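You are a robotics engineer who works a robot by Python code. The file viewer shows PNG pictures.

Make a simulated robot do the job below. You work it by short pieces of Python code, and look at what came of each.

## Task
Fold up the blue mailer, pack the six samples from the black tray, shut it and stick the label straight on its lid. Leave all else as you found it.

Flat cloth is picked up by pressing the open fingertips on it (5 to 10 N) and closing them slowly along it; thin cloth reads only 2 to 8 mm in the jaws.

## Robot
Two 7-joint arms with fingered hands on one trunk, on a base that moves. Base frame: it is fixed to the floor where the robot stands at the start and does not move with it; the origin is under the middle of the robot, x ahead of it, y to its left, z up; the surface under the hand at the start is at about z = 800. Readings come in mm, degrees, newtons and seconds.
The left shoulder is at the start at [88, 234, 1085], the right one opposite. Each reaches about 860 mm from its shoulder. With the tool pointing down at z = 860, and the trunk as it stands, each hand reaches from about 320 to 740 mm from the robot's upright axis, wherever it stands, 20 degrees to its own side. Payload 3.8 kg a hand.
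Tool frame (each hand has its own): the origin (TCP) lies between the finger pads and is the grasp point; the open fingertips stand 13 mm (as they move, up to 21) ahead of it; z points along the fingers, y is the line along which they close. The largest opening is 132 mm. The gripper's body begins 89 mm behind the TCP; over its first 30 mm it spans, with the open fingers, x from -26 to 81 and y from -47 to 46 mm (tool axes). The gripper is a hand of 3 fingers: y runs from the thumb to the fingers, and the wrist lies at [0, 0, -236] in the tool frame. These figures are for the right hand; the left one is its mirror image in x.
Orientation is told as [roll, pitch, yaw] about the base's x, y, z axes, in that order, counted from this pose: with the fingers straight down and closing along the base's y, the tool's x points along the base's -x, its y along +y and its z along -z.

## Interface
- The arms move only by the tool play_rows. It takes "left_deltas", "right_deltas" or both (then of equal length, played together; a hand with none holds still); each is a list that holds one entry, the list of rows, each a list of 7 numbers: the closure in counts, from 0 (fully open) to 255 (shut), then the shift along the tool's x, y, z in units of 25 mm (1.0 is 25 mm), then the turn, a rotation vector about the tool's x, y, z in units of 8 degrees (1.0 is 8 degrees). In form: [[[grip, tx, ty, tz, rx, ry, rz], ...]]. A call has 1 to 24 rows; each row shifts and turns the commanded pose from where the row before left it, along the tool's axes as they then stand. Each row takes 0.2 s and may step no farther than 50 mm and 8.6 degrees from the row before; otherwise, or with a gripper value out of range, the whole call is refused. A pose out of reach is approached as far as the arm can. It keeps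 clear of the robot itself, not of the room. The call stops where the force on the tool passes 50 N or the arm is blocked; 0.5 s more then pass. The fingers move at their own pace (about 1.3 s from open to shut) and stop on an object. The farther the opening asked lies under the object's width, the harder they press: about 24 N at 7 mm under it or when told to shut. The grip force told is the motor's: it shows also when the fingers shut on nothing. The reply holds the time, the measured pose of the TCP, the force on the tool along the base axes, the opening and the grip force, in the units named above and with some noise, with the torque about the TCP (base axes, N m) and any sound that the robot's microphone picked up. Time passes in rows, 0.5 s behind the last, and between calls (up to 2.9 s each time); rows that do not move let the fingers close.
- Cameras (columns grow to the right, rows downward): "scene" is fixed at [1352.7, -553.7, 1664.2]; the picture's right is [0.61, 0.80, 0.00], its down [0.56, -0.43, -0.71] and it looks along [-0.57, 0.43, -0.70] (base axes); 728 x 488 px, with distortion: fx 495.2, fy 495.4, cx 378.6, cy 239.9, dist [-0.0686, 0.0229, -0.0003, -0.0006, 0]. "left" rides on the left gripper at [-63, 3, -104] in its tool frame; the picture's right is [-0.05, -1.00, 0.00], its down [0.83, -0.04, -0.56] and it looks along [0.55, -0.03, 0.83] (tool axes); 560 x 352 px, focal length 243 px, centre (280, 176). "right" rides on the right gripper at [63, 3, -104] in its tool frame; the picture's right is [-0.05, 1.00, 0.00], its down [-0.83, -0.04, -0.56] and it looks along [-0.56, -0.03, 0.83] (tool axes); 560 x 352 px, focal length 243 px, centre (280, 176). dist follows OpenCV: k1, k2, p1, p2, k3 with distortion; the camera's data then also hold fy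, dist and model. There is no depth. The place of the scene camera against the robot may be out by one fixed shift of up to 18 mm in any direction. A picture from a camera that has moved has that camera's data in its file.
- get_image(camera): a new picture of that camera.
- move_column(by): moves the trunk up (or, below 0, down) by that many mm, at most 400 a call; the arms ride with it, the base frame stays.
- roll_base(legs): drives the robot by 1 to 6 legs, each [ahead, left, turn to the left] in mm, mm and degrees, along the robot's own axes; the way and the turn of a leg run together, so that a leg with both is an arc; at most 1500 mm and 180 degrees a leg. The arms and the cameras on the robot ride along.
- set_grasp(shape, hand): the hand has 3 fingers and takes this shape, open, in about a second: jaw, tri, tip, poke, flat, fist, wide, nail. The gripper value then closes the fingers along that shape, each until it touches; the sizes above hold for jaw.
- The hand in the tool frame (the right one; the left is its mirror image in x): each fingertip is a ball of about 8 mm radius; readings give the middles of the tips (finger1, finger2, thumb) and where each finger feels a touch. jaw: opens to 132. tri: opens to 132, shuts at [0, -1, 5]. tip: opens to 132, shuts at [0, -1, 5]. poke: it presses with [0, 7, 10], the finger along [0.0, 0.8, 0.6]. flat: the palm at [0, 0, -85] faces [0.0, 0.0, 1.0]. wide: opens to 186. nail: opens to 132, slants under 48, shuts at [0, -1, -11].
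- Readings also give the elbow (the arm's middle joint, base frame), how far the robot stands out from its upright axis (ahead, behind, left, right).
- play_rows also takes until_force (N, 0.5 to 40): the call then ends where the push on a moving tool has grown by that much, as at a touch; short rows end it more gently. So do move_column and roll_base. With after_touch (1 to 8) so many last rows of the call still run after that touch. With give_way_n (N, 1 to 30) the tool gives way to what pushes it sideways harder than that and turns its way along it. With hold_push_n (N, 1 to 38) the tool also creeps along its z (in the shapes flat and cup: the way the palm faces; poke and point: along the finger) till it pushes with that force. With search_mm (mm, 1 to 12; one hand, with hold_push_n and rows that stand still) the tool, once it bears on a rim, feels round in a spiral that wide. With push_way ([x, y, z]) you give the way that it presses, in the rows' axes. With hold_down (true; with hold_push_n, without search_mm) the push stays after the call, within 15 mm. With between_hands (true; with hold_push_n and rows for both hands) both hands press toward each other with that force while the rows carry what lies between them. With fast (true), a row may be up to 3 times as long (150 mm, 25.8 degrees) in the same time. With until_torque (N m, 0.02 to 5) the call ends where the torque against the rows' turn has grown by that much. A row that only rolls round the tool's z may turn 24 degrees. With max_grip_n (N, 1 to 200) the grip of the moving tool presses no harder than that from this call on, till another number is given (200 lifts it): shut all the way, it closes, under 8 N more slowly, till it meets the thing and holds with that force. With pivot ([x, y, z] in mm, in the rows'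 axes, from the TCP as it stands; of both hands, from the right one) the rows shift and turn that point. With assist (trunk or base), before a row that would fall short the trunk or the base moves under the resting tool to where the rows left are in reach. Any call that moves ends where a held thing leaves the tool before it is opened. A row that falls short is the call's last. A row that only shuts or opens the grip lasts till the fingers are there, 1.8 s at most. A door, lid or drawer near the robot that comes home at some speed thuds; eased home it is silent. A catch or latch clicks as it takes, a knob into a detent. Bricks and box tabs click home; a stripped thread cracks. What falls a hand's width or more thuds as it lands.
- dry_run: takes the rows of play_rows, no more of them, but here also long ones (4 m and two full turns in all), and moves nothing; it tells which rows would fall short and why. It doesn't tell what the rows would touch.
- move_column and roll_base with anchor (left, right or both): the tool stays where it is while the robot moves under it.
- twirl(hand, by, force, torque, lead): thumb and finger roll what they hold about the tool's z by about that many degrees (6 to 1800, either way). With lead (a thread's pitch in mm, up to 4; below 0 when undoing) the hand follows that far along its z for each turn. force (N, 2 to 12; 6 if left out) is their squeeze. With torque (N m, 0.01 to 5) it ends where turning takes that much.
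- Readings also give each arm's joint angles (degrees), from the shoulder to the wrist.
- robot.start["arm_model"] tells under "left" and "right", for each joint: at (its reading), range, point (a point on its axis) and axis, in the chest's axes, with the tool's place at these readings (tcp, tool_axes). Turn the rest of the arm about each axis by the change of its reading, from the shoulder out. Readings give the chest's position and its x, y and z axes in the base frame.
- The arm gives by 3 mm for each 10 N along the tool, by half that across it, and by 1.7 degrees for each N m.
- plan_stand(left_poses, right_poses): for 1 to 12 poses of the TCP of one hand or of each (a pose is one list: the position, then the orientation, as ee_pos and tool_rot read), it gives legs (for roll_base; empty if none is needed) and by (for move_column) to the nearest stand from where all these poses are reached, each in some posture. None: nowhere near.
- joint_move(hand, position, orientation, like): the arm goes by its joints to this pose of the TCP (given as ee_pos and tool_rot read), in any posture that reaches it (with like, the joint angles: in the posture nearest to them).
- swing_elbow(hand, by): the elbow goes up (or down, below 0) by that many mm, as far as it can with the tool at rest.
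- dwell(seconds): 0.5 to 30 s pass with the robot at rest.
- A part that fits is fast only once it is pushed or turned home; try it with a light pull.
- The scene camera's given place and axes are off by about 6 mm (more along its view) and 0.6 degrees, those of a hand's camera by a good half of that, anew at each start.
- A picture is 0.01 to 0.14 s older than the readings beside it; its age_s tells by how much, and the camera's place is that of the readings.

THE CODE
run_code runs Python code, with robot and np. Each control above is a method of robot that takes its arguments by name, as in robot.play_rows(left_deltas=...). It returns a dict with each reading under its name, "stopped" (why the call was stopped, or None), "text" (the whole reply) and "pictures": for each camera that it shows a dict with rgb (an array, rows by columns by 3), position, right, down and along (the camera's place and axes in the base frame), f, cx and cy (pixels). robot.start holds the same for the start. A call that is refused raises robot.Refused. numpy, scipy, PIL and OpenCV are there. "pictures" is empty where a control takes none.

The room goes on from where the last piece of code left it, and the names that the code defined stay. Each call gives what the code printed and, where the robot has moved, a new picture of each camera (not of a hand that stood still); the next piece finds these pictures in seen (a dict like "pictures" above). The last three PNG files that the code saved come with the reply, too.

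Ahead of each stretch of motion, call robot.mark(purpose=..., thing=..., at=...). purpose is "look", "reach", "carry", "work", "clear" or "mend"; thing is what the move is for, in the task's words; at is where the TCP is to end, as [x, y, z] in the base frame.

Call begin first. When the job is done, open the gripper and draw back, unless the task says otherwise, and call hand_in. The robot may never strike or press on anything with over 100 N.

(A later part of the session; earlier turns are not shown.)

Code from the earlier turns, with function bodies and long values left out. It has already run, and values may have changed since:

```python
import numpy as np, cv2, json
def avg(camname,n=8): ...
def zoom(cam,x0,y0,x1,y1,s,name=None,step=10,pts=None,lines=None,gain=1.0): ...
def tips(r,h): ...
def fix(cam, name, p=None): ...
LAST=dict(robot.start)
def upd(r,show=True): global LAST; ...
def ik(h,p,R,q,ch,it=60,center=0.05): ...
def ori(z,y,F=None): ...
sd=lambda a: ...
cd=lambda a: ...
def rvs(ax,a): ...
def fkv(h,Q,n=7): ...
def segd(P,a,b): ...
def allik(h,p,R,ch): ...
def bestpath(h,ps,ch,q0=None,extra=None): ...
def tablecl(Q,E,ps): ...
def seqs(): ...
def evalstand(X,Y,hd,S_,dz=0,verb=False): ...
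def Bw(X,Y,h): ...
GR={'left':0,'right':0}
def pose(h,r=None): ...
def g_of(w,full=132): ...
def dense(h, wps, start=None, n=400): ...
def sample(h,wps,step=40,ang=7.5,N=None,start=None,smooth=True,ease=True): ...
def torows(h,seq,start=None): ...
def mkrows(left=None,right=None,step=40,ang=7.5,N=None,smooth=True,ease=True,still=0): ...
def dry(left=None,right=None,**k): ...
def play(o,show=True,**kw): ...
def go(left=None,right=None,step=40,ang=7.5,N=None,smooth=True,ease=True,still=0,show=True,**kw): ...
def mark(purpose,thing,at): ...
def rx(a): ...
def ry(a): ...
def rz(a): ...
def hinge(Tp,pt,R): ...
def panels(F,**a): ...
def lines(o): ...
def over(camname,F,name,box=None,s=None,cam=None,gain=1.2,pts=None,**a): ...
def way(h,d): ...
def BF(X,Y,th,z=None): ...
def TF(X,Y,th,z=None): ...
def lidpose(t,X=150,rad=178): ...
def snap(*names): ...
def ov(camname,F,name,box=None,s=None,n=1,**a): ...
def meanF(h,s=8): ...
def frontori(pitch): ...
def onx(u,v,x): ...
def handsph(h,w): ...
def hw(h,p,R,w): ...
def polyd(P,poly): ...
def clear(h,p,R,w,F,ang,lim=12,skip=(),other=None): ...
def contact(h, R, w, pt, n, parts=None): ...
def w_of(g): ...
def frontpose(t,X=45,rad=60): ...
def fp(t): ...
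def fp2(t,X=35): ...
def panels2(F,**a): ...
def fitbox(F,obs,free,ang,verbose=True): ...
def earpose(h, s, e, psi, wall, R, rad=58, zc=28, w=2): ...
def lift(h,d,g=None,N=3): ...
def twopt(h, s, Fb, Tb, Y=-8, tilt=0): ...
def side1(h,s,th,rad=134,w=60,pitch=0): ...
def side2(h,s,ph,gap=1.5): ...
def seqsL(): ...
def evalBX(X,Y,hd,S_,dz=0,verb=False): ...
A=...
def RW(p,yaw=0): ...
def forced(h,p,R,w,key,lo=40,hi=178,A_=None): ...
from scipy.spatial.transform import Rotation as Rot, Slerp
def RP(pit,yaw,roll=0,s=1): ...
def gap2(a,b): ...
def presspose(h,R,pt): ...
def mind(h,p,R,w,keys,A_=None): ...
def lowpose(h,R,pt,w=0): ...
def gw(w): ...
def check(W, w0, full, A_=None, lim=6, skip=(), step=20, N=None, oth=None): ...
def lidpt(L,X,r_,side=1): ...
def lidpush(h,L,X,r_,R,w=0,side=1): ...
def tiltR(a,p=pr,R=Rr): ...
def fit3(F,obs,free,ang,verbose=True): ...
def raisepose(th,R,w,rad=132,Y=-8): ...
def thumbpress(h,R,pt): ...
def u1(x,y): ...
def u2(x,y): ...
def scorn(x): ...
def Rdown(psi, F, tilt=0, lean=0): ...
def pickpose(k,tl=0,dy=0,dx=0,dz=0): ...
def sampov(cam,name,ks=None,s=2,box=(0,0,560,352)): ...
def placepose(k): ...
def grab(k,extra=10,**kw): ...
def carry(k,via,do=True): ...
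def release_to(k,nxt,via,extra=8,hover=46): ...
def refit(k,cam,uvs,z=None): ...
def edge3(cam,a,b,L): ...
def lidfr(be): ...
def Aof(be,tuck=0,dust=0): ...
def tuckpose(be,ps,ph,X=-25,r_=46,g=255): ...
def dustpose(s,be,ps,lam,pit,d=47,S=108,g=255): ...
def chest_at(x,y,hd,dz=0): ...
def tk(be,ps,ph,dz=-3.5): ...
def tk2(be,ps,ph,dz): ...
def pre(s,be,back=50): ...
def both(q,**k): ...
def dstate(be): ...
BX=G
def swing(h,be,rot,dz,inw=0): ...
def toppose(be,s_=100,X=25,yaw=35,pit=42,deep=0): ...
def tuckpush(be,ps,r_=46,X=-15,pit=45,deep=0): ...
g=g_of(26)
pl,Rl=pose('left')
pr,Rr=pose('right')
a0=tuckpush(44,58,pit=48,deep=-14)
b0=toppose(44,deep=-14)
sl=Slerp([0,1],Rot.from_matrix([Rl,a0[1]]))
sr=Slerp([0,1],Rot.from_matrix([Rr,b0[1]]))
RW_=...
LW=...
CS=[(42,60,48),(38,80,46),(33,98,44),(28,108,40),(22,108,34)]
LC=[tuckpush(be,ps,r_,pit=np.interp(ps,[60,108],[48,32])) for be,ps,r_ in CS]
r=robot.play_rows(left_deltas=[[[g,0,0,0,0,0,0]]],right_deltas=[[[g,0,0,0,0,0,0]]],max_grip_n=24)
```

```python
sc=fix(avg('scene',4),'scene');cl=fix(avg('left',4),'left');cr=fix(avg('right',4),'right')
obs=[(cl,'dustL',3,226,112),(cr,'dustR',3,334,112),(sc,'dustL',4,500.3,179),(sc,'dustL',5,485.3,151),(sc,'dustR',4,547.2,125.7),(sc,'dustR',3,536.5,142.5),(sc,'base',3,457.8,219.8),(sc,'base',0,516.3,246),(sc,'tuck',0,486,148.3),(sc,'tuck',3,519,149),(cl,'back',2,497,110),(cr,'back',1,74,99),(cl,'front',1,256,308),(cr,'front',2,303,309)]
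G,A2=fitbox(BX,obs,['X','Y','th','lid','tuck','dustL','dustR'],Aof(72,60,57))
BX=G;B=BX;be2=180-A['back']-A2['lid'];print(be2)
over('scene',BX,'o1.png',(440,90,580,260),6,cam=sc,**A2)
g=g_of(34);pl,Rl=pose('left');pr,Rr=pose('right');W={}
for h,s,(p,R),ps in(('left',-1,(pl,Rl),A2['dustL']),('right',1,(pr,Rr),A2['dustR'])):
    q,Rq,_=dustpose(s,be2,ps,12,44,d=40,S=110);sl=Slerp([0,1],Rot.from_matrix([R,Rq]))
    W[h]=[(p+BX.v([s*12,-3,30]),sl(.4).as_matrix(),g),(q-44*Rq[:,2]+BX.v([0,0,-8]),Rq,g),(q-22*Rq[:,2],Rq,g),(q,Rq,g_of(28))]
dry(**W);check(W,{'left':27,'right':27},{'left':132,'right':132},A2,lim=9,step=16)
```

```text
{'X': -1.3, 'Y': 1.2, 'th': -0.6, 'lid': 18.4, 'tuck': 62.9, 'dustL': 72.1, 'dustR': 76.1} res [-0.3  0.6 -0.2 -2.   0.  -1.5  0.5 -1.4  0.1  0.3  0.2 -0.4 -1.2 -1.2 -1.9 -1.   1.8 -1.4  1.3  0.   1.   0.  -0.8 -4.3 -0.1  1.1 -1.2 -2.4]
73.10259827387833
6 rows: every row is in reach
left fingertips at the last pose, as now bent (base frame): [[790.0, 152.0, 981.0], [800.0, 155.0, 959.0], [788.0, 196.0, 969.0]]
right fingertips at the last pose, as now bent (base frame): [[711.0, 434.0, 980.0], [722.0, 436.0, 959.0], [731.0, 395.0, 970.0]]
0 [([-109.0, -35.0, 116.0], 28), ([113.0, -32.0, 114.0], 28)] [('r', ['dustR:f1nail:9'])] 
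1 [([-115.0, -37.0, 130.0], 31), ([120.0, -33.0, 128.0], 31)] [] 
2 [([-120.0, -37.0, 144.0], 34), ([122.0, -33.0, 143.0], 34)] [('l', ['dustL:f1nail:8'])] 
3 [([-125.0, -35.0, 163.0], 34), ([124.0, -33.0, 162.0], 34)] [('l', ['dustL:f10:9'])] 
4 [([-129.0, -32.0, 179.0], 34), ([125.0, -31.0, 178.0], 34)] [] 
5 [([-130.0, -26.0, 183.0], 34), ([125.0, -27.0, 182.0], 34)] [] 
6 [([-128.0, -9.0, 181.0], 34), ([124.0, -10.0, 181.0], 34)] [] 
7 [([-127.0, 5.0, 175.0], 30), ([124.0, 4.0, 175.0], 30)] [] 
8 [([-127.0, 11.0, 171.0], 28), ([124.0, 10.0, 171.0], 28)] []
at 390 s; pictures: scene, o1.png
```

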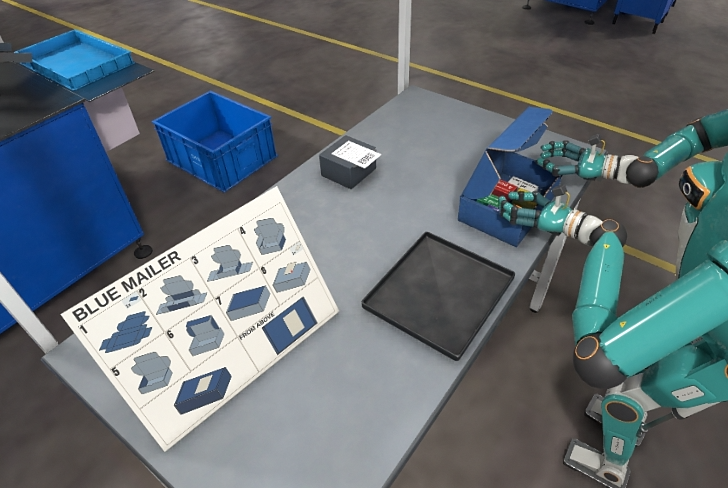

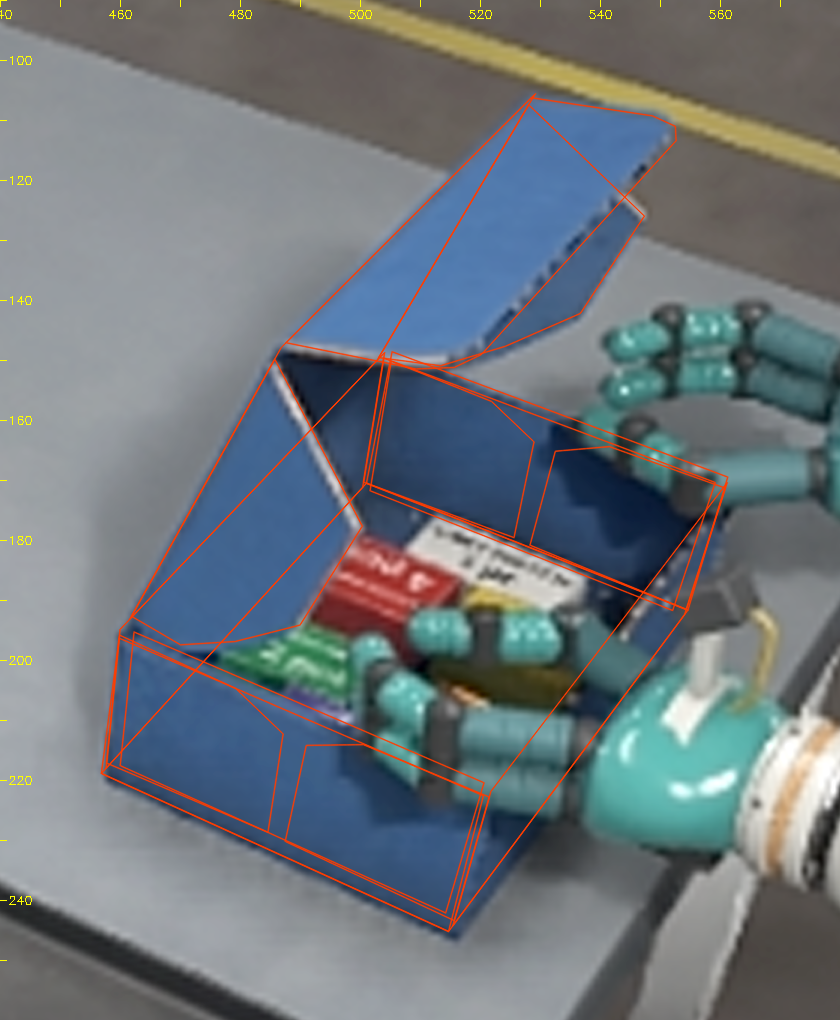

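```python
W={}
for h,s,(p,R),ps in(('left',-1,(pl,Rl),A2['dustL']),('right',1,(pr,Rr),A2['dustR'])):
    q,Rq,_=dustpose(s,be2,ps,76-ps,46,d=41,S=110);sl=Slerp([0,1],Rot.from_matrix([R,Rq]))
    W[h]=[(p+BX.v([s*14,-4,30]),sl(.4).as_matrix(),g),(q-46*Rq[:,2]+BX.v([0,0,-8]),Rq,g),(q-22*Rq[:,2],Rq,g),(q,Rq,g_of(28))]
mark('mend','dust flaps of the blue mailer',W['left'][-1][0])
r=go(step=20,show=False,**W);assert not r['stopped']
r=robot.play_rows(left_deltas=[[[255,0,0,0,0,0,0]]],right_deltas=[[[255,0,0,0,0,0,0]]],max_grip_n=9);GR.update(left=255,right=255);upd(r,True);dstate(be2)
Q=[(be2-1,94,-17,47,-1),(62,94,-17,48,-3),(50,94,-17,53,-3),(39,93,-16,60,-3)];W={'left':[],'right':[]}
for be,ps,lam,pit,dz in Q:
    for h,s in(('left',-1),('right',1)):
        p,R,_=dustpose(s,be,ps,lam,pit,d=41,S=110);W[h].append((p+BX.v([-s*2.5,0,dz]),R,255))
p,R,_=W['left'][-1];print(BX.l(p),clear('left',p,R,3,BX,Aof(39,62,93),16))
dry(**W)
mark('work','lid of the blue mailer',p)
r=go(step=9,ang=4,**W);dstate(39)
ov('scene',BX,'o1.png',(440,110,580,260),6.5,**Aof(39,62,93))
```

```text
L: B[-127.    10.2  170. ] rot[8.5, -60.1, 175.2] F_B[-0.2 -0.5  0. ] T[-0.03, -0.01, 0.02] w0.0 f8.7
R: B[124.3   8.5 171.2] rot[8.3, 60.4, 36.6] F_B[ 2.1 -0.5 -0.1] T[0.04, 0.01, -0.05] w0.0 f8.4
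t 394.4 stopped None ['left_mean force: [-0.1, -0.4, 0.03]', 'left_touch: [[-11.1, 1.2, 5.5], [12.6, 1.6, 5.0], [-0.3, -1.7, 4.2]]', 'right_mean force: [-0.07, 0.9, 0.01]', 'right_touch: [[12.1, 2.3, 4.9], [-11.5, 2.4, 4.4], [0.3, -1.2, 4.6]]', "left joints allow a turn about the tool's z of: [360.0, -90.0]", "right joints allow a turn about the tool's z of: [90.0, -360.0]"]
left S 108.8 d 40.6 psi 72.7
right S 110.8 d 41.5 psi 76.1
[-109.9  -32.8  109.6] ['dustL:f10:-5']
5 rows: every row is in reach
left fingertips at the last pose, as now bent (base frame): [[827.0, 198.0, 923.0], [830.0, 193.0, 900.0], [828.0, 211.0, 909.0]]
right fingertips at the last pose, as now bent (base frame): [[763.0, 418.0, 922.0], [765.0, 423.0, 899.0], [771.0, 407.0, 908.0]]
L: B[-111.5  -34.   113. ] rot[46.3, -76.6, 143.3] F_B[-4.4 -0.6  1.6] T[0.06, 0.17, 0.08] w0.0 f8.7
R: B[111.6 -34.  111.7] rot[45.7, 76.7, 69.0] F_B[ 4.6 -1.2  2.8] T[-0.14, 0.11, -0.09] w0.0 f9.2
t 397.3 stopped None ['left_touch: [[-13.1, 5.7, 6.2], [9.3, -1.1, 6.4], [2.1, -1.4, 3.4]]', 'right_touch: [[13.5, 6.0, 6.0], [-10.1, -0.7, 5.6], [-2.5, -0.7, 3.4]]', "left joints allow a turn about the tool's z of: [360.0, -80.0]", "right joints allow a turn about the tool's z of: [80.0, -360.0]"]
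left S 111.0 d 41.9 psi 95.0
right S 110.1 d 42.5 psi 94.1
at 397 s; pictures: scene, right, left, o1.png
```

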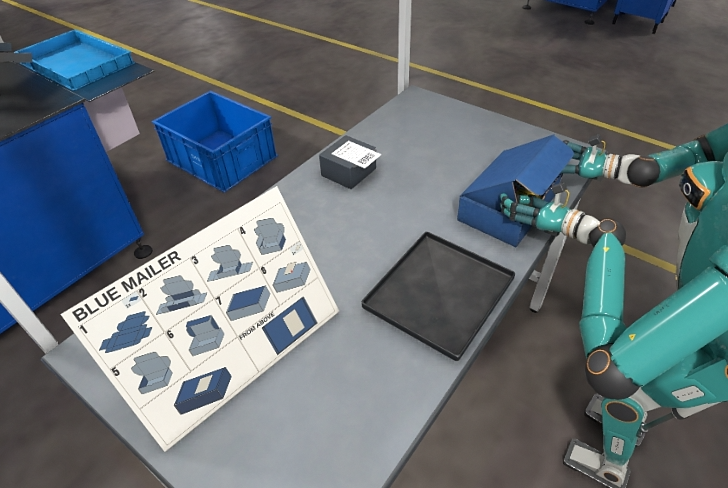

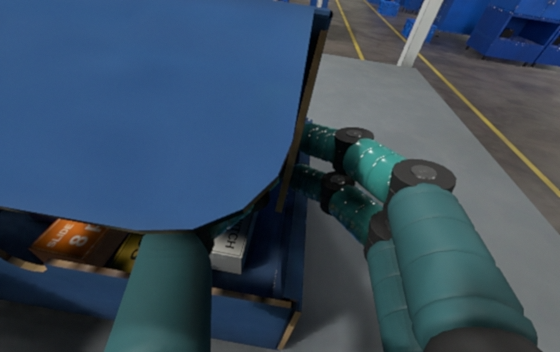

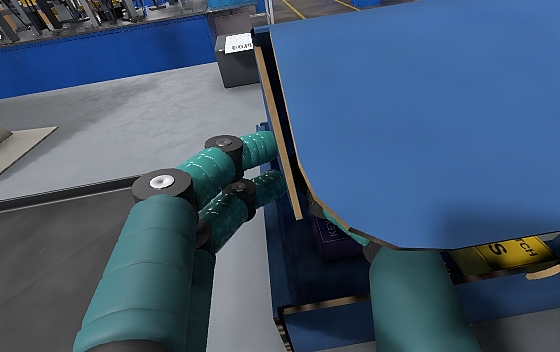

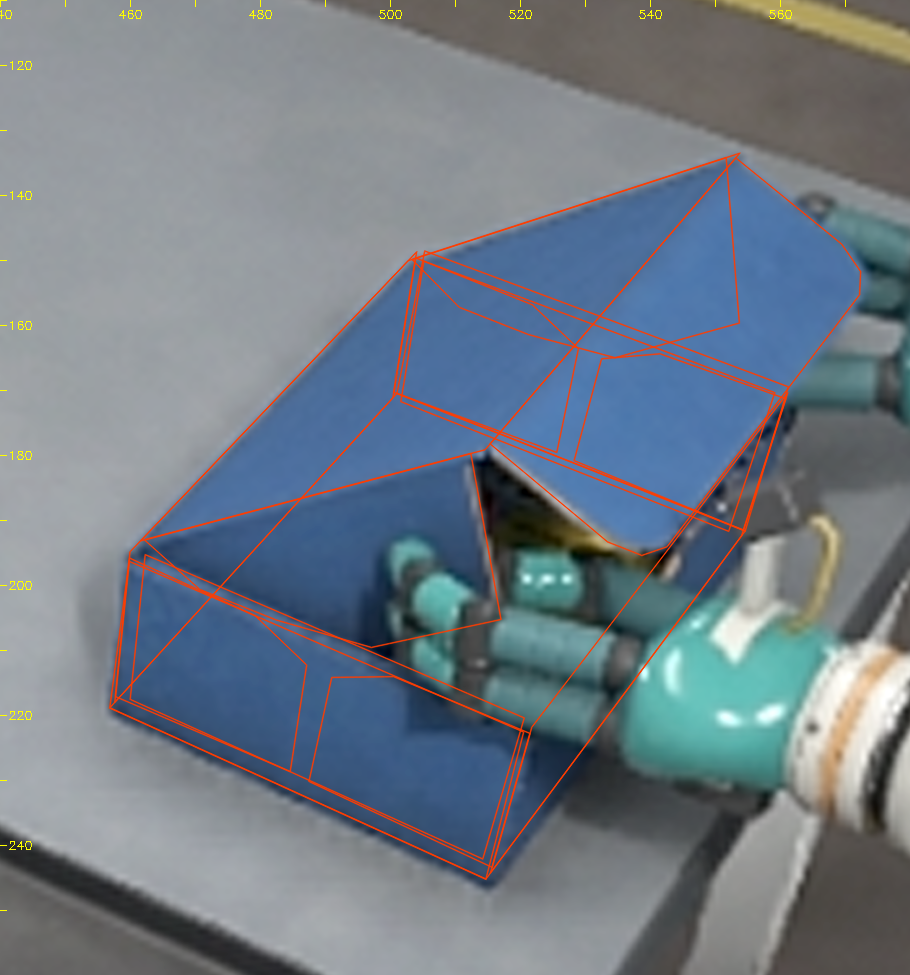

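```python
pl,Rl=pose('left');pr,Rr=pose('right')
r=go(left=[(pl+BX.v([-7.5,0,-1.5]),Rl,255)],right=[(pr+BX.v([7.5,0,0]),Rr,255)],N=3,ease=False,max_grip_n=20)
g=g_of(24);mark('reach','lid of the blue mailer',toppose(39)[0])
r=robot.play_rows(right_deltas=[[[g,0,0,0,0,0,0]]],max_grip_n=24);GR['right']=g;upd(r,True)
pr,Rr=pose('right');b0=toppose(39.5,deep=-12);sr=Slerp([0,1],Rot.from_matrix([Rr,b0[1]]))
RW_=[(pr+BX.v([2,-26,1]),Rr,g),(pr+BX.v([16,-48,2]),Rr,g),(BX.w([172,-74,122]),sr(.1).as_matrix(),g_of(10)),(BX.w([175,-30,178]),sr(.5).as_matrix(),255),(BX.w([95,16,186]),sr(.9).as_matrix(),255),b0]
dry(right=RW_);check({'right':RW_},{'right':24},{'right':132},Aof(40,62,89),lim=8,step=26)
ov('scene',BX,'o1.png',(440,110,580,260),6.5,**Aof(39,62,89))
```

```text
L: B[-117.3  -33.1  110.9] rot[45.7, -76.4, 143.4] F_B[1.3 0.9 4.2] T[0.08, 0.11, 0.03] w0.0 f20.0
R: B[115.5 -33.9 109.9] rot[45.0, 76.5, 68.6] F_B[-1.9  0.1  2.2] T[-0.06, 0.09, -0.04] w0.0 f19.8
t 398.2 stopped None ['left_touch: [[-11.7, 2.9, 3.6], [10.4, -1.4, 4.5], [0.8, -2.4, 2.8]]', 'right_touch: [[12.1, 4.0, 4.9], [-11.1, 0.3, 5.1], [-1.7, -1.5, 3.3]]', "left joints allow a turn about the tool's z of: [360.0, -80.0]", "right joints allow a turn about the tool's z of: [80.0, -360.0]"]
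L: B[-117.3  -33.   110.9] rot[45.8, -76.4, 143.4] F_B[1.3 0.5 3.3] T[0.03, 0.13, 0.08] w0.0 f20.0
R: B[117.  -33.5 108.3] rot[44.5, 76.1, 68.2] F_B[-0.8 -0.5  0.1] T[-0.01, 0.02, -0.02] w24.7 f0.1
t 399.4 stopped None ['left_mean force: [-0.62, 1.12, 3.04]', 'left_touch: [[-12.5, 2.9, 5.0], [11.1, -0.7, 4.7], [1.9, -0.8, 3.0]]', 'right_mean force: [0.56, -0.34, 1.58]', "right joints allow a turn about the tool's z of: [80.0, -360.0]"]
19 rows: every row is in reach
right fingertips at the last pose, as now bent (base frame): [[738.0, 288.0, 966.0], [720.0, 297.0, 953.0], [753.0, 324.0, 947.0]]
0 [([117.0, -45.0, 109.0], 24)] [] 
1 [([122.0, -69.0, 110.0], 24)] [('r', ['dustR:th0:7'])] 
2 [([140.0, -81.0, 111.0], 21)] [] 
3 [([168.0, -76.0, 119.0], 13)] [] 
4 [([172.0, -70.0, 127.0], 9)] [] 
5 [([173.0, -64.0, 137.0], 7)] [] 
6 [([173.0, -57.0, 148.0], 6)] [] 
7 [([174.0, -49.0, 159.0], 4)] [] 
8 [([174.0, -42.0, 169.0], 3)] [] 
9 [([175.0, -35.0, 175.0], 1)] [] 
10 [([175.0, -28.0, 179.0], 0)] [] 
11 [([170.0, -20.0, 181.0], 0)] [] 
12 [([160.0, -12.0, 182.0], 0)] [] 
13 [([147.0, -4.0, 184.0], 0)] [] 
14 [([130.0, 4.0, 185.0], 0)] [] 
15 [([113.0, 11.0, 186.0], 0)] [] 
16 [([96.0, 16.0, 186.0], 0)] [] 
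17 [([77.0, 20.0, 183.0], 0)] [] 
18 [([54.0, 23.0, 173.0], 0)] [] 
19 [([30.0, 26.0, 161.0], 0)] [] 
20 [([18.0, 27.0, 156.0], 0)] [('r', ['lid:th2:7'])]
at 399 s; pictures: scene, right, left, o1.png
```

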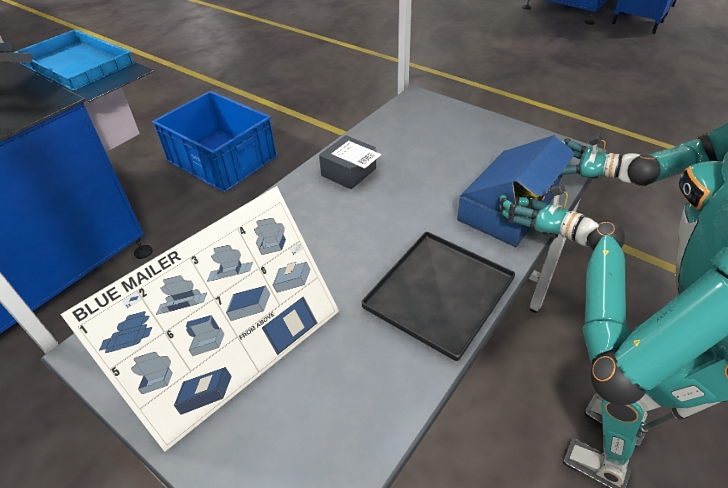

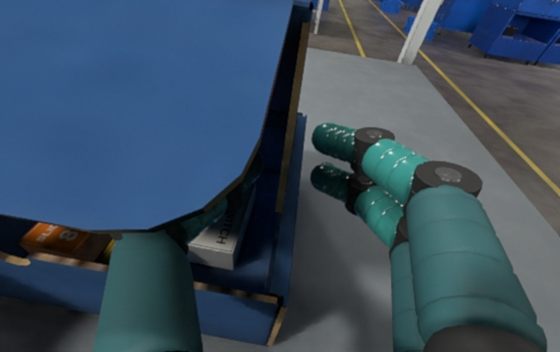

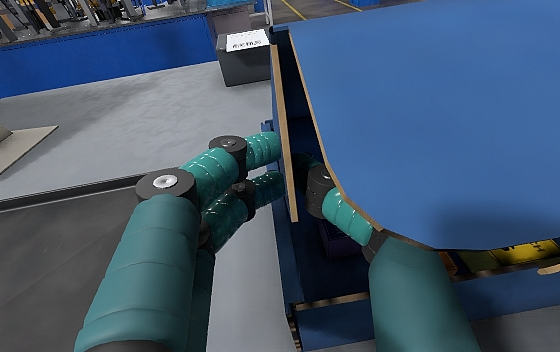

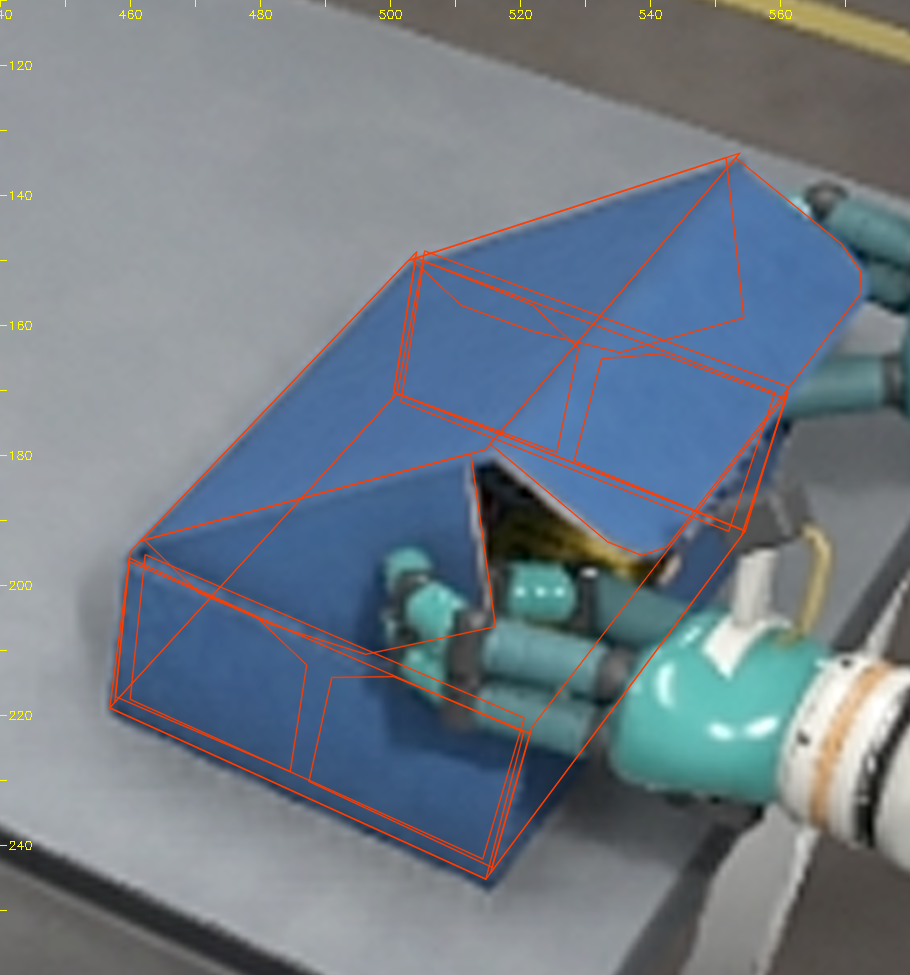

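```python
RW_=RW_[:-1]+[toppose(38,deep=-12),toppose(38,deep=2.5)]
r=go(right=RW_,step=26);assert not r['stopped']
print(BX.l(tips(LAST,'right')))
g=g_of(24);mark('reach','tuck flap of the blue mailer',tuckpush(38,62)[0])
r=robot.play_rows(left_deltas=[[[g,0,0,0,0,0,0]]],max_grip_n=24);GR['left']=g;upd(r,True)
pl,Rl=pose('left');a0=tuckpush(39,60,48,pit=48,deep=-12);sl=Slerp([0,1],Rot.from_matrix([Rl,a0[1]]))
LW=[(pl+BX.v([-2,-26,1]),Rl,g),(pl+BX.v([-16,-47,2]),Rl,g),(BX.w([-172,-70,120]),sl(.05).as_matrix(),g_of(14)),(BX.w([-186,-42,156]),sl(.35).as_matrix(),g_of(4)),(BX.w([-150,-50,202]),sl(.8).as_matrix(),g_of(1)),(BX.w([-70,-76,206]),a0[1],g_of(1)),a0]
dry(left=LW);check({'left':LW},{'left':24},{'left':132},Aof(39,62,89),lim=8,step=26)
ov('scene',BX,'o1.png',(440,110,580,260),6.5,**Aof(38,62,89))
```

```text
L: B[-117.4  -32.8  109. ] rot[45.4, -76.3, 143.9] F_B[0.9 0.4 2.4] T[0.1, 0.09, 0.09] w0.0 f20.5
R: B[ 17.4  15.5 144.3] rot[23.7, 29.9, 154.3] F_B[0.  1.2 0.9] T[0.05, 0.02, 0.0] w0.2 f23.9
t 404.2 stopped None ['left_touch: [[-11.8, 2.8, 5.8], [11.2, -1.7, 4.8], [1.9, -1.5, 3.6]]', 'right_touch: [-, -, [-0.1, -45.4, -32.1]]', "right joints allow a turn about the tool's z of: [40.0, -350.0]"]
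[[  6.7   9.2 147.7]
 [ 21.4  24.5 135.8]
 [ 17.1  14.6 141.9]]
L: B[-119.3  -32.1  109.6] rot[45.2, -76.0, 143.7] F_B[-0.4 -0.2  0.1] T[0.02, 0.0, -0.01] w24.8 f0.2
R: B[ 17.5  15.4 144. ] rot[23.6, 30.1, 154.2] F_B[0.9 0.6 0.2] T[0.01, -0.01, -0.01] w0.2 f23.9
t 405.5 stopped None ['left_mean force: [0.46, 0.76, 1.49]', 'right_mean force: [-0.5, -0.21, 0.93]', "left joints allow a turn about the tool's z of: [360.0, -80.0]"]
12 rows: every row is in reach
left fingertips at the last pose, as now bent (base frame): [[851.0, 297.0, 996.0], [869.0, 300.0, 980.0], [854.0, 339.0, 989.0]]
0 [([-120.0, -44.0, 110.0], 24)] [('l', ['dustL:th0:6'])] 
1 [([-125.0, -69.0, 111.0], 24)] [('l', ['dustL:th0:4'])] 
2 [([-144.0, -78.0, 113.0], 21)] [] 
3 [([-170.0, -71.0, 119.0], 15)] [] 
4 [([-181.0, -56.0, 133.0], 10)] [] 
5 [([-186.0, -42.0, 155.0], 4)] [] 
6 [([-178.0, -44.0, 177.0], 3)] [] 
7 [([-160.0, -48.0, 198.0], 2)] [] 
8 [([-141.0, -53.0, 203.0], 1)] [] 
9 [([-117.0, -60.0, 205.0], 1)] [] 
10 [([-92.0, -69.0, 206.0], 1)] [] 
11 [([-67.0, -77.0, 206.0], 1)] [] 
12 [([-43.0, -83.0, 203.0], 1)] [] 
13 [([-20.0, -88.0, 195.0], 1)] [] 
14 [([-9.0, -90.0, 192.0], 1)] []
at 406 s; pictures: scene, right, left, o1.png
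```

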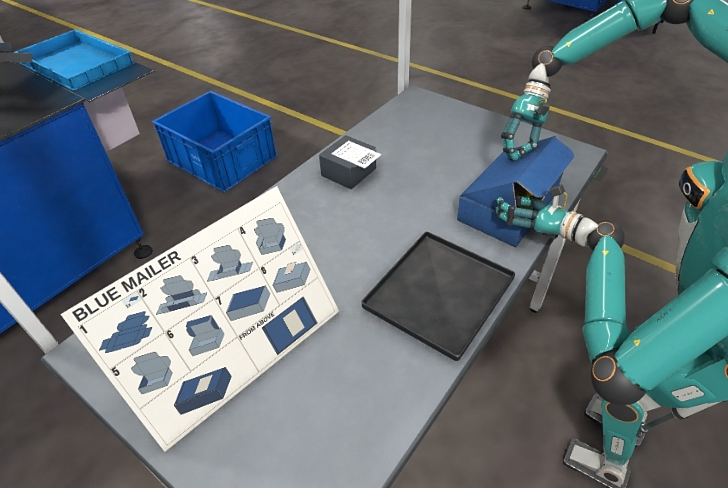

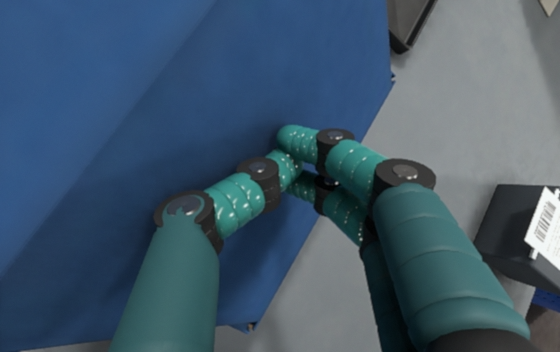

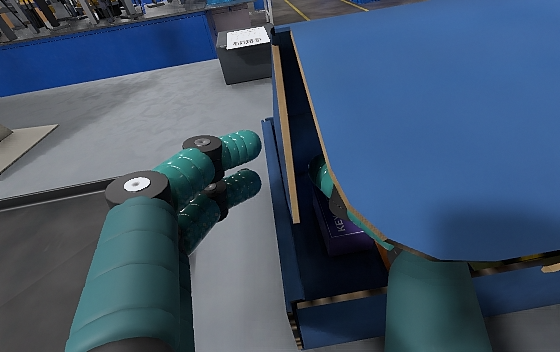

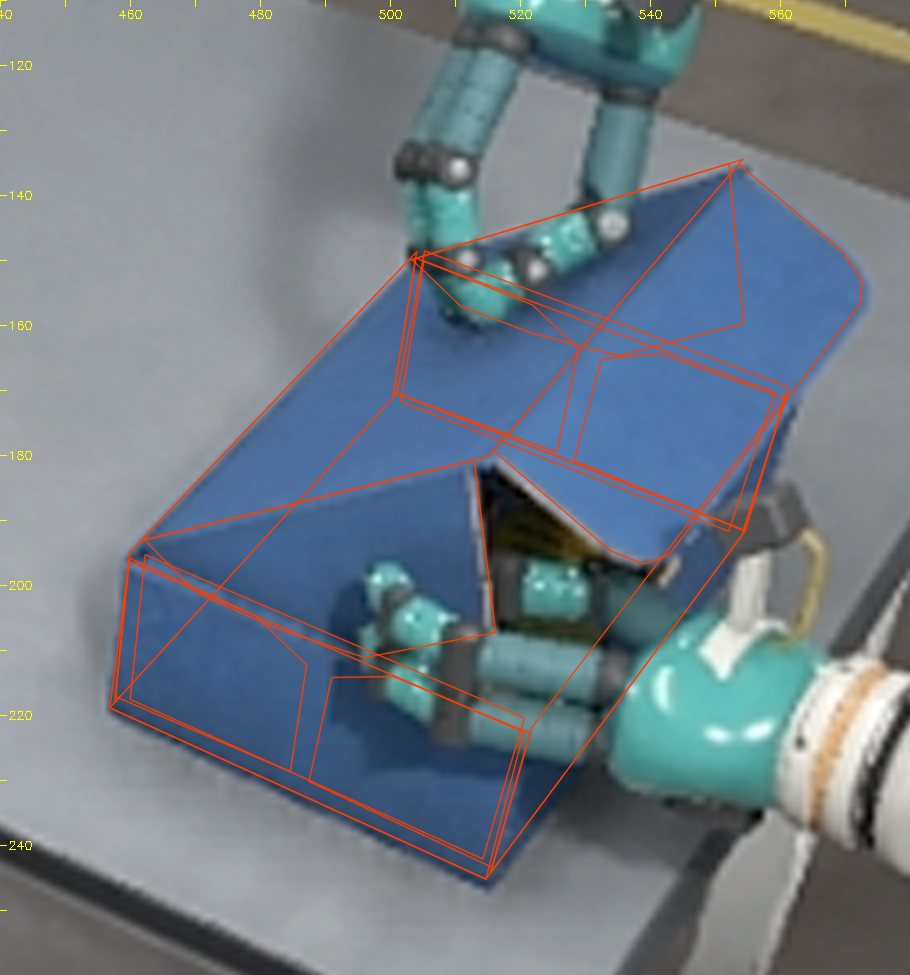

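```python
LW[0]=(pl+BX.v([0,-27,1]),Rl,g);LW[1]=(pl+BX.v([-12,-50,2]),Rl,g);LW[2]=(BX.w([-172,-73,120]),)+LW[2][1:]
r=go(left=LW,step=28);assert not r['stopped']
CS=[(37.5,62,48),(36,80,46),(33.5,98,44),(30,109,41)]
LC=[tuckpush(be,ps,r_,pit=np.interp(ps,[60,108],[48,32]),deep=np.interp(ps,[60,108],[0,3])) for be,ps,r_ in CS]
RC=[toppose(36,pit=45,deep=2.5),toppose(30,pit=47,deep=3)]
mark('work','tuck flap of the blue mailer',LC[-1][0])
n=len(sample('left',LC,10))
oL=torows('left',sample('left',LC,10,7.5,n));oR=[[255,0,0,0,0,0,0]]*4+torows('right',sample('right',RC,N=n-4,ease=False))
r=play({'left':oL,'right':oR});print(BX.l(tips(LAST,'left')))
ov('scene',BX,'o1.png',(440,110,580,260),6.5,**Aof(30,108,89))
ov('left',BX,'o2.png',None,2,**Aof(30,108,89))
```

```text
L: B[ -6.8 -92.8 190.9] rot[0.2, -42.2, -169.8] F_B[ 0.2 -0.3 -0.4] T[-0.03, 0.01, -0.01] w0.0 f23.5
R: B[ 17.6  15.1 144. ] rot[23.6, 30.0, 154.2] F_B[ 1.  -0.4  0.6] T[0.03, -0.02, 0.03] w0.2 f23.5
t 411.2 stopped None ['right_touch: [-, -, [0.3, -45.2, -32.0]]', "left joints allow a turn about the tool's z of: [360.0, 0.0]"]
L: B[-11.7 -83.  109.6] rot[-0.3, -58.1, -169.7] F_B[-0.8 -4.1  0.1] T[-0.02, 0.06, -0.05] w0.0 f23.8
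R: B[ 16.9   7.3 133. ] rot[24.9, 24.2, 157.3] F_B[-1.4  1.4  1.6] T[0.0, 0.01, -0.02] w0.2 f23.6
t 413.8 stopped None ["left joints allow a turn about the tool's z of: [360.0, -60.0]", "right joints allow a turn about the tool's z of: [40.0, -350.0]"]
[[-12.6 -73.9 117.6]
 [-13.3 -85.2  98.1]
 [-10.  -82.  108.4]]
at 414 s; pictures: scene, right, left, o1.png, o2.png
```

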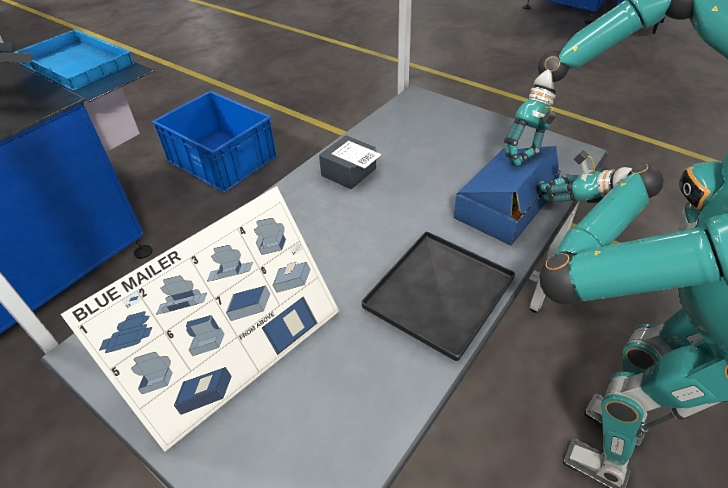

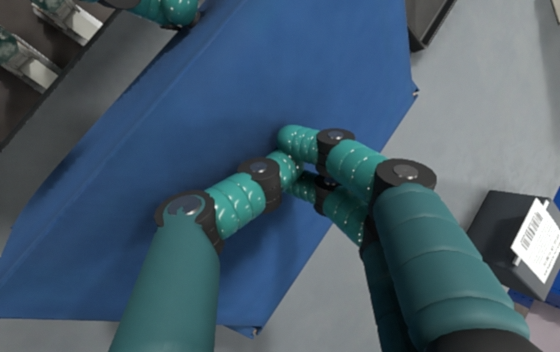

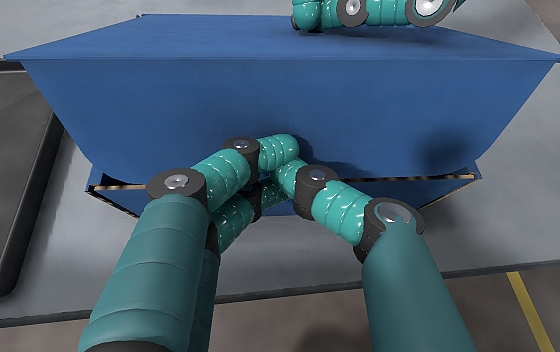

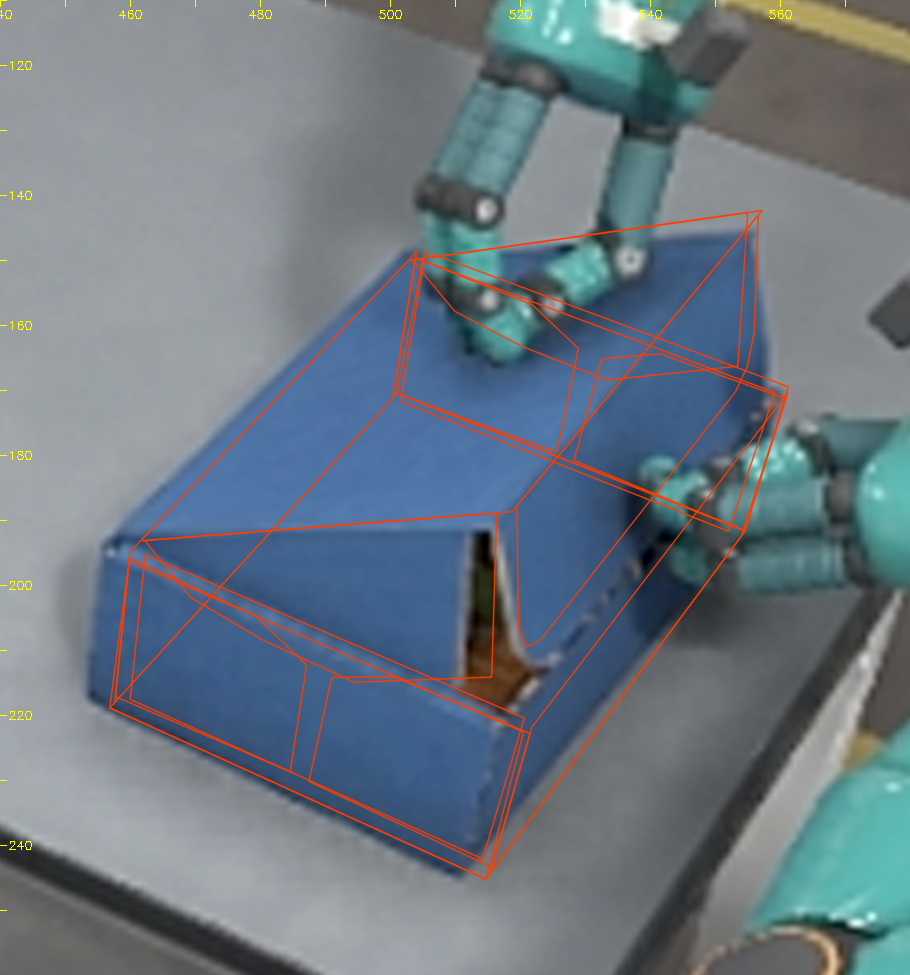

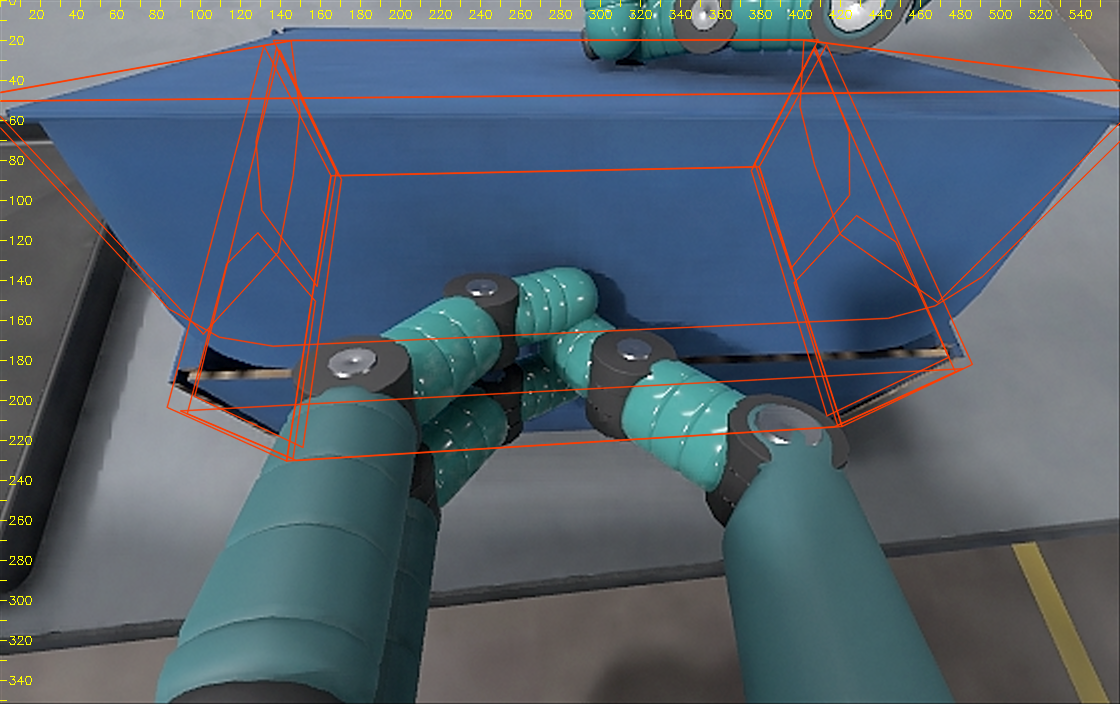

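```python
sc=fix(avg('scene',6),'scene');cl=fix(avg('left',4),'left');cr=fix(avg('right',4),'right')
zoom(cl,60,140,200,240,7,'o1.png',gain=1.8);zoom(cl,380,130,520,230,7,'o2.png',gain=1.8)
obs=[(sc,'base',3,453.8,217.3),(sc,'base',0,511.3,244.5),(sc,'tuck',0,515.8,191.5),(sc,'tuck',7,556,145.5),(sc,'tuck',3,522.5,213),(cl,'tuck',0,20,59),(cl,'tuck',7,551,60),(cl,'front',1,89,188),(cl,'front',2,474,175),(cl,'back',1,137,16),(cr,'back',1,415,93),(cr,'back',2,255,331)]
G,A2=fitbox(BX,obs,['X','Y','th','lid','tuck'],Aof(27,101,89))
P=panels(G,**A2);print(180-A['back']-A2['lid'],G.l(P['tuck'][3]),G.l(P['front'][1]),G.l(tips(LAST,'left')))
over('left',G,'o3.png',None,2,cam=cl,**A2)
```

```text
{'X': -1.2, 'Y': 8.1, 'th': -0.9, 'lid': 65.4, 'tuck': 98.8} res [-0.4 -0.  -1.  -0.6  0.7 -0.9 -1.4  1.1  0.1 -1.4 -2.6  1.7  1.5  0.7  0.4  0.6  0.1  0.2  1.  -2.7  2.1 -0.   3.9 -0. ]
26.108901142552597 [-92.  -80.3  80.1] [-122.   -82.3   75. ] [[-10.2 -82.2 117.6]
 [-10.7 -93.5  98.1]
 [ -7.4 -90.3 108.4]]
at 418 s; pictures: o1.png, o2.png, o3.png
```

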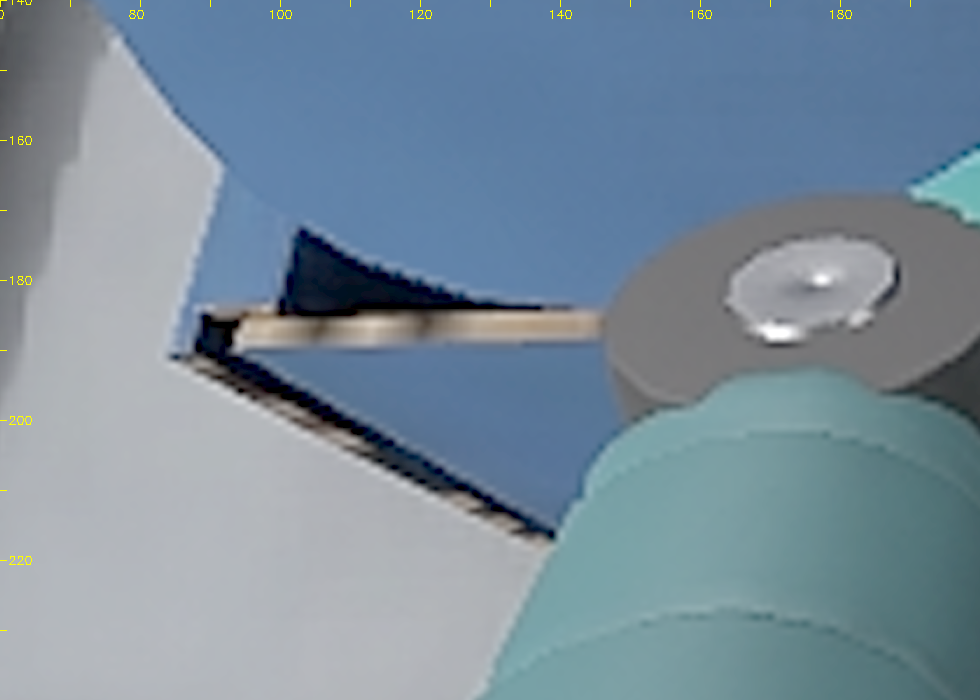

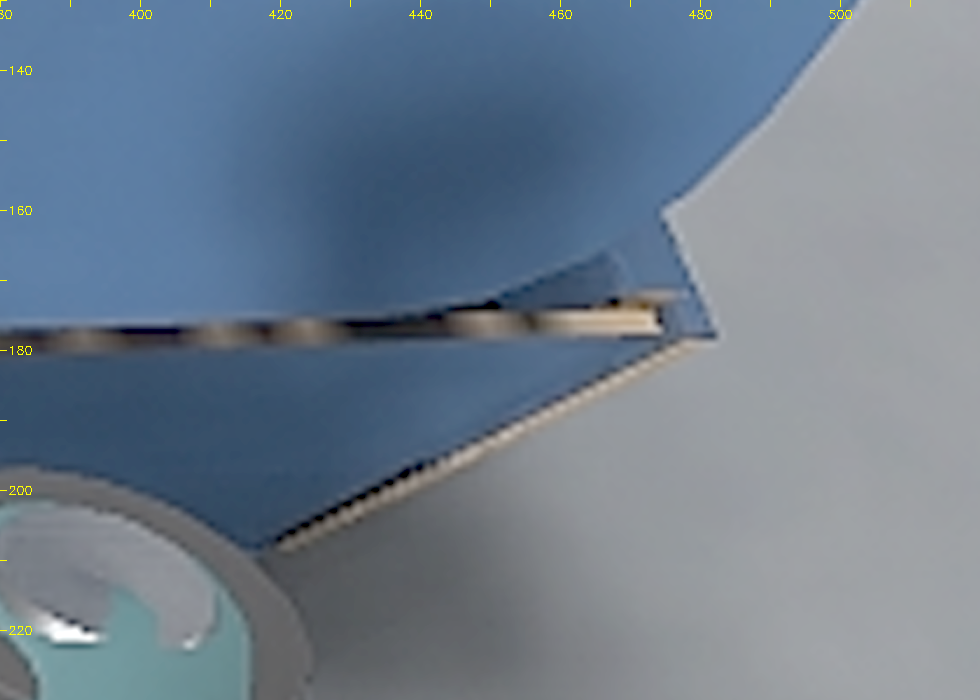

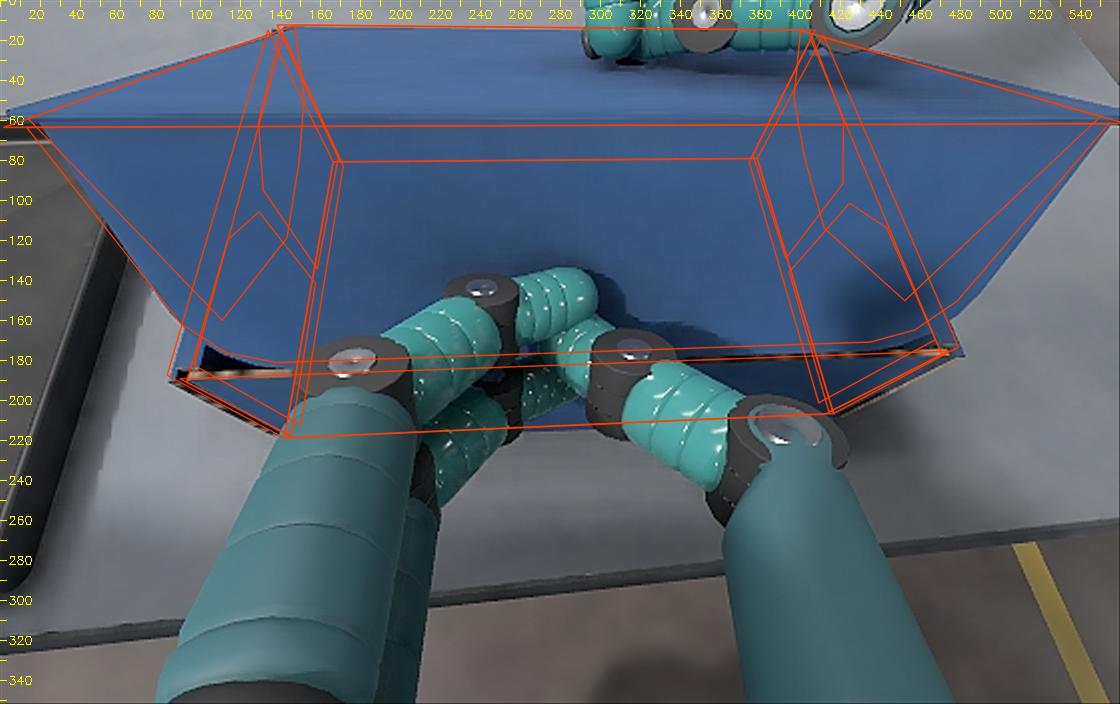

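```python
BX=G;B=BX
a=tuckpush(26,101,54,X=-8,pit=20,deep=0);b=tuckpush(26,108,56,X=-8,pit=10,deep=0)
for q,ps in((a,101),(b,108)): print(BX.l(q[0]),clear('left',q[0],q[1],1,BX,Aof(26,ps,89),10))
print(BX.l(pose('left')[0]));dry(left=[a,b])
r=go(left=[a,b],step=5,ang=4);print(BX.l(tips(LAST,'left')))
cl=fix(avg('left',2),'left');over('left',BX,'o2.png',None,2,cam=cl,**Aof(26,108,89))
sc=fix(avg('scene',2),'scene');over('scene',BX,'o1.png',(440,130,580,260),6.5,cam=sc,**Aof(26,108,89))
```

```text
[ -4.9 -93.2  91.2] ['front:f2nail:0', 'tuck:f1nail:-0']
[ -5.1 -85.6  88.6] ['front:f20:-7', 'tuck:f1nail:-0']
[ -9.1 -91.3 109.6]
5 rows: every row is in reach
left fingertips at the last pose, as now bent (base frame): [[840.0, 312.0, 900.0], [844.0, 314.0, 876.0], [843.0, 316.0, 888.0]]
L: B[ -2.9 -85.3  88. ] rot[1.0, -79.8, -171.9] F_B[ 1.1 -3.3  1.4] T[-0.02, -0.05, -0.02] w0.0 f23.9
R: B[ 18.4  -0.6 132.6] rot[24.8, 24.2, 157.2] F_B[-0.6  1.1  2.2] T[-0.01, -0.02, 0.0] w0.2 f24.0
t 422.2 stopped None ["left joints allow a turn about the tool's z of: [360.0, -40.0]"]
[[ -4.2 -79.8  98.7]
 [ -4.1 -83.1  76.5]
 [ -1.2 -84.   87.3]]
at 423 s; pictures: scene, left, o2.png, o1.png
```

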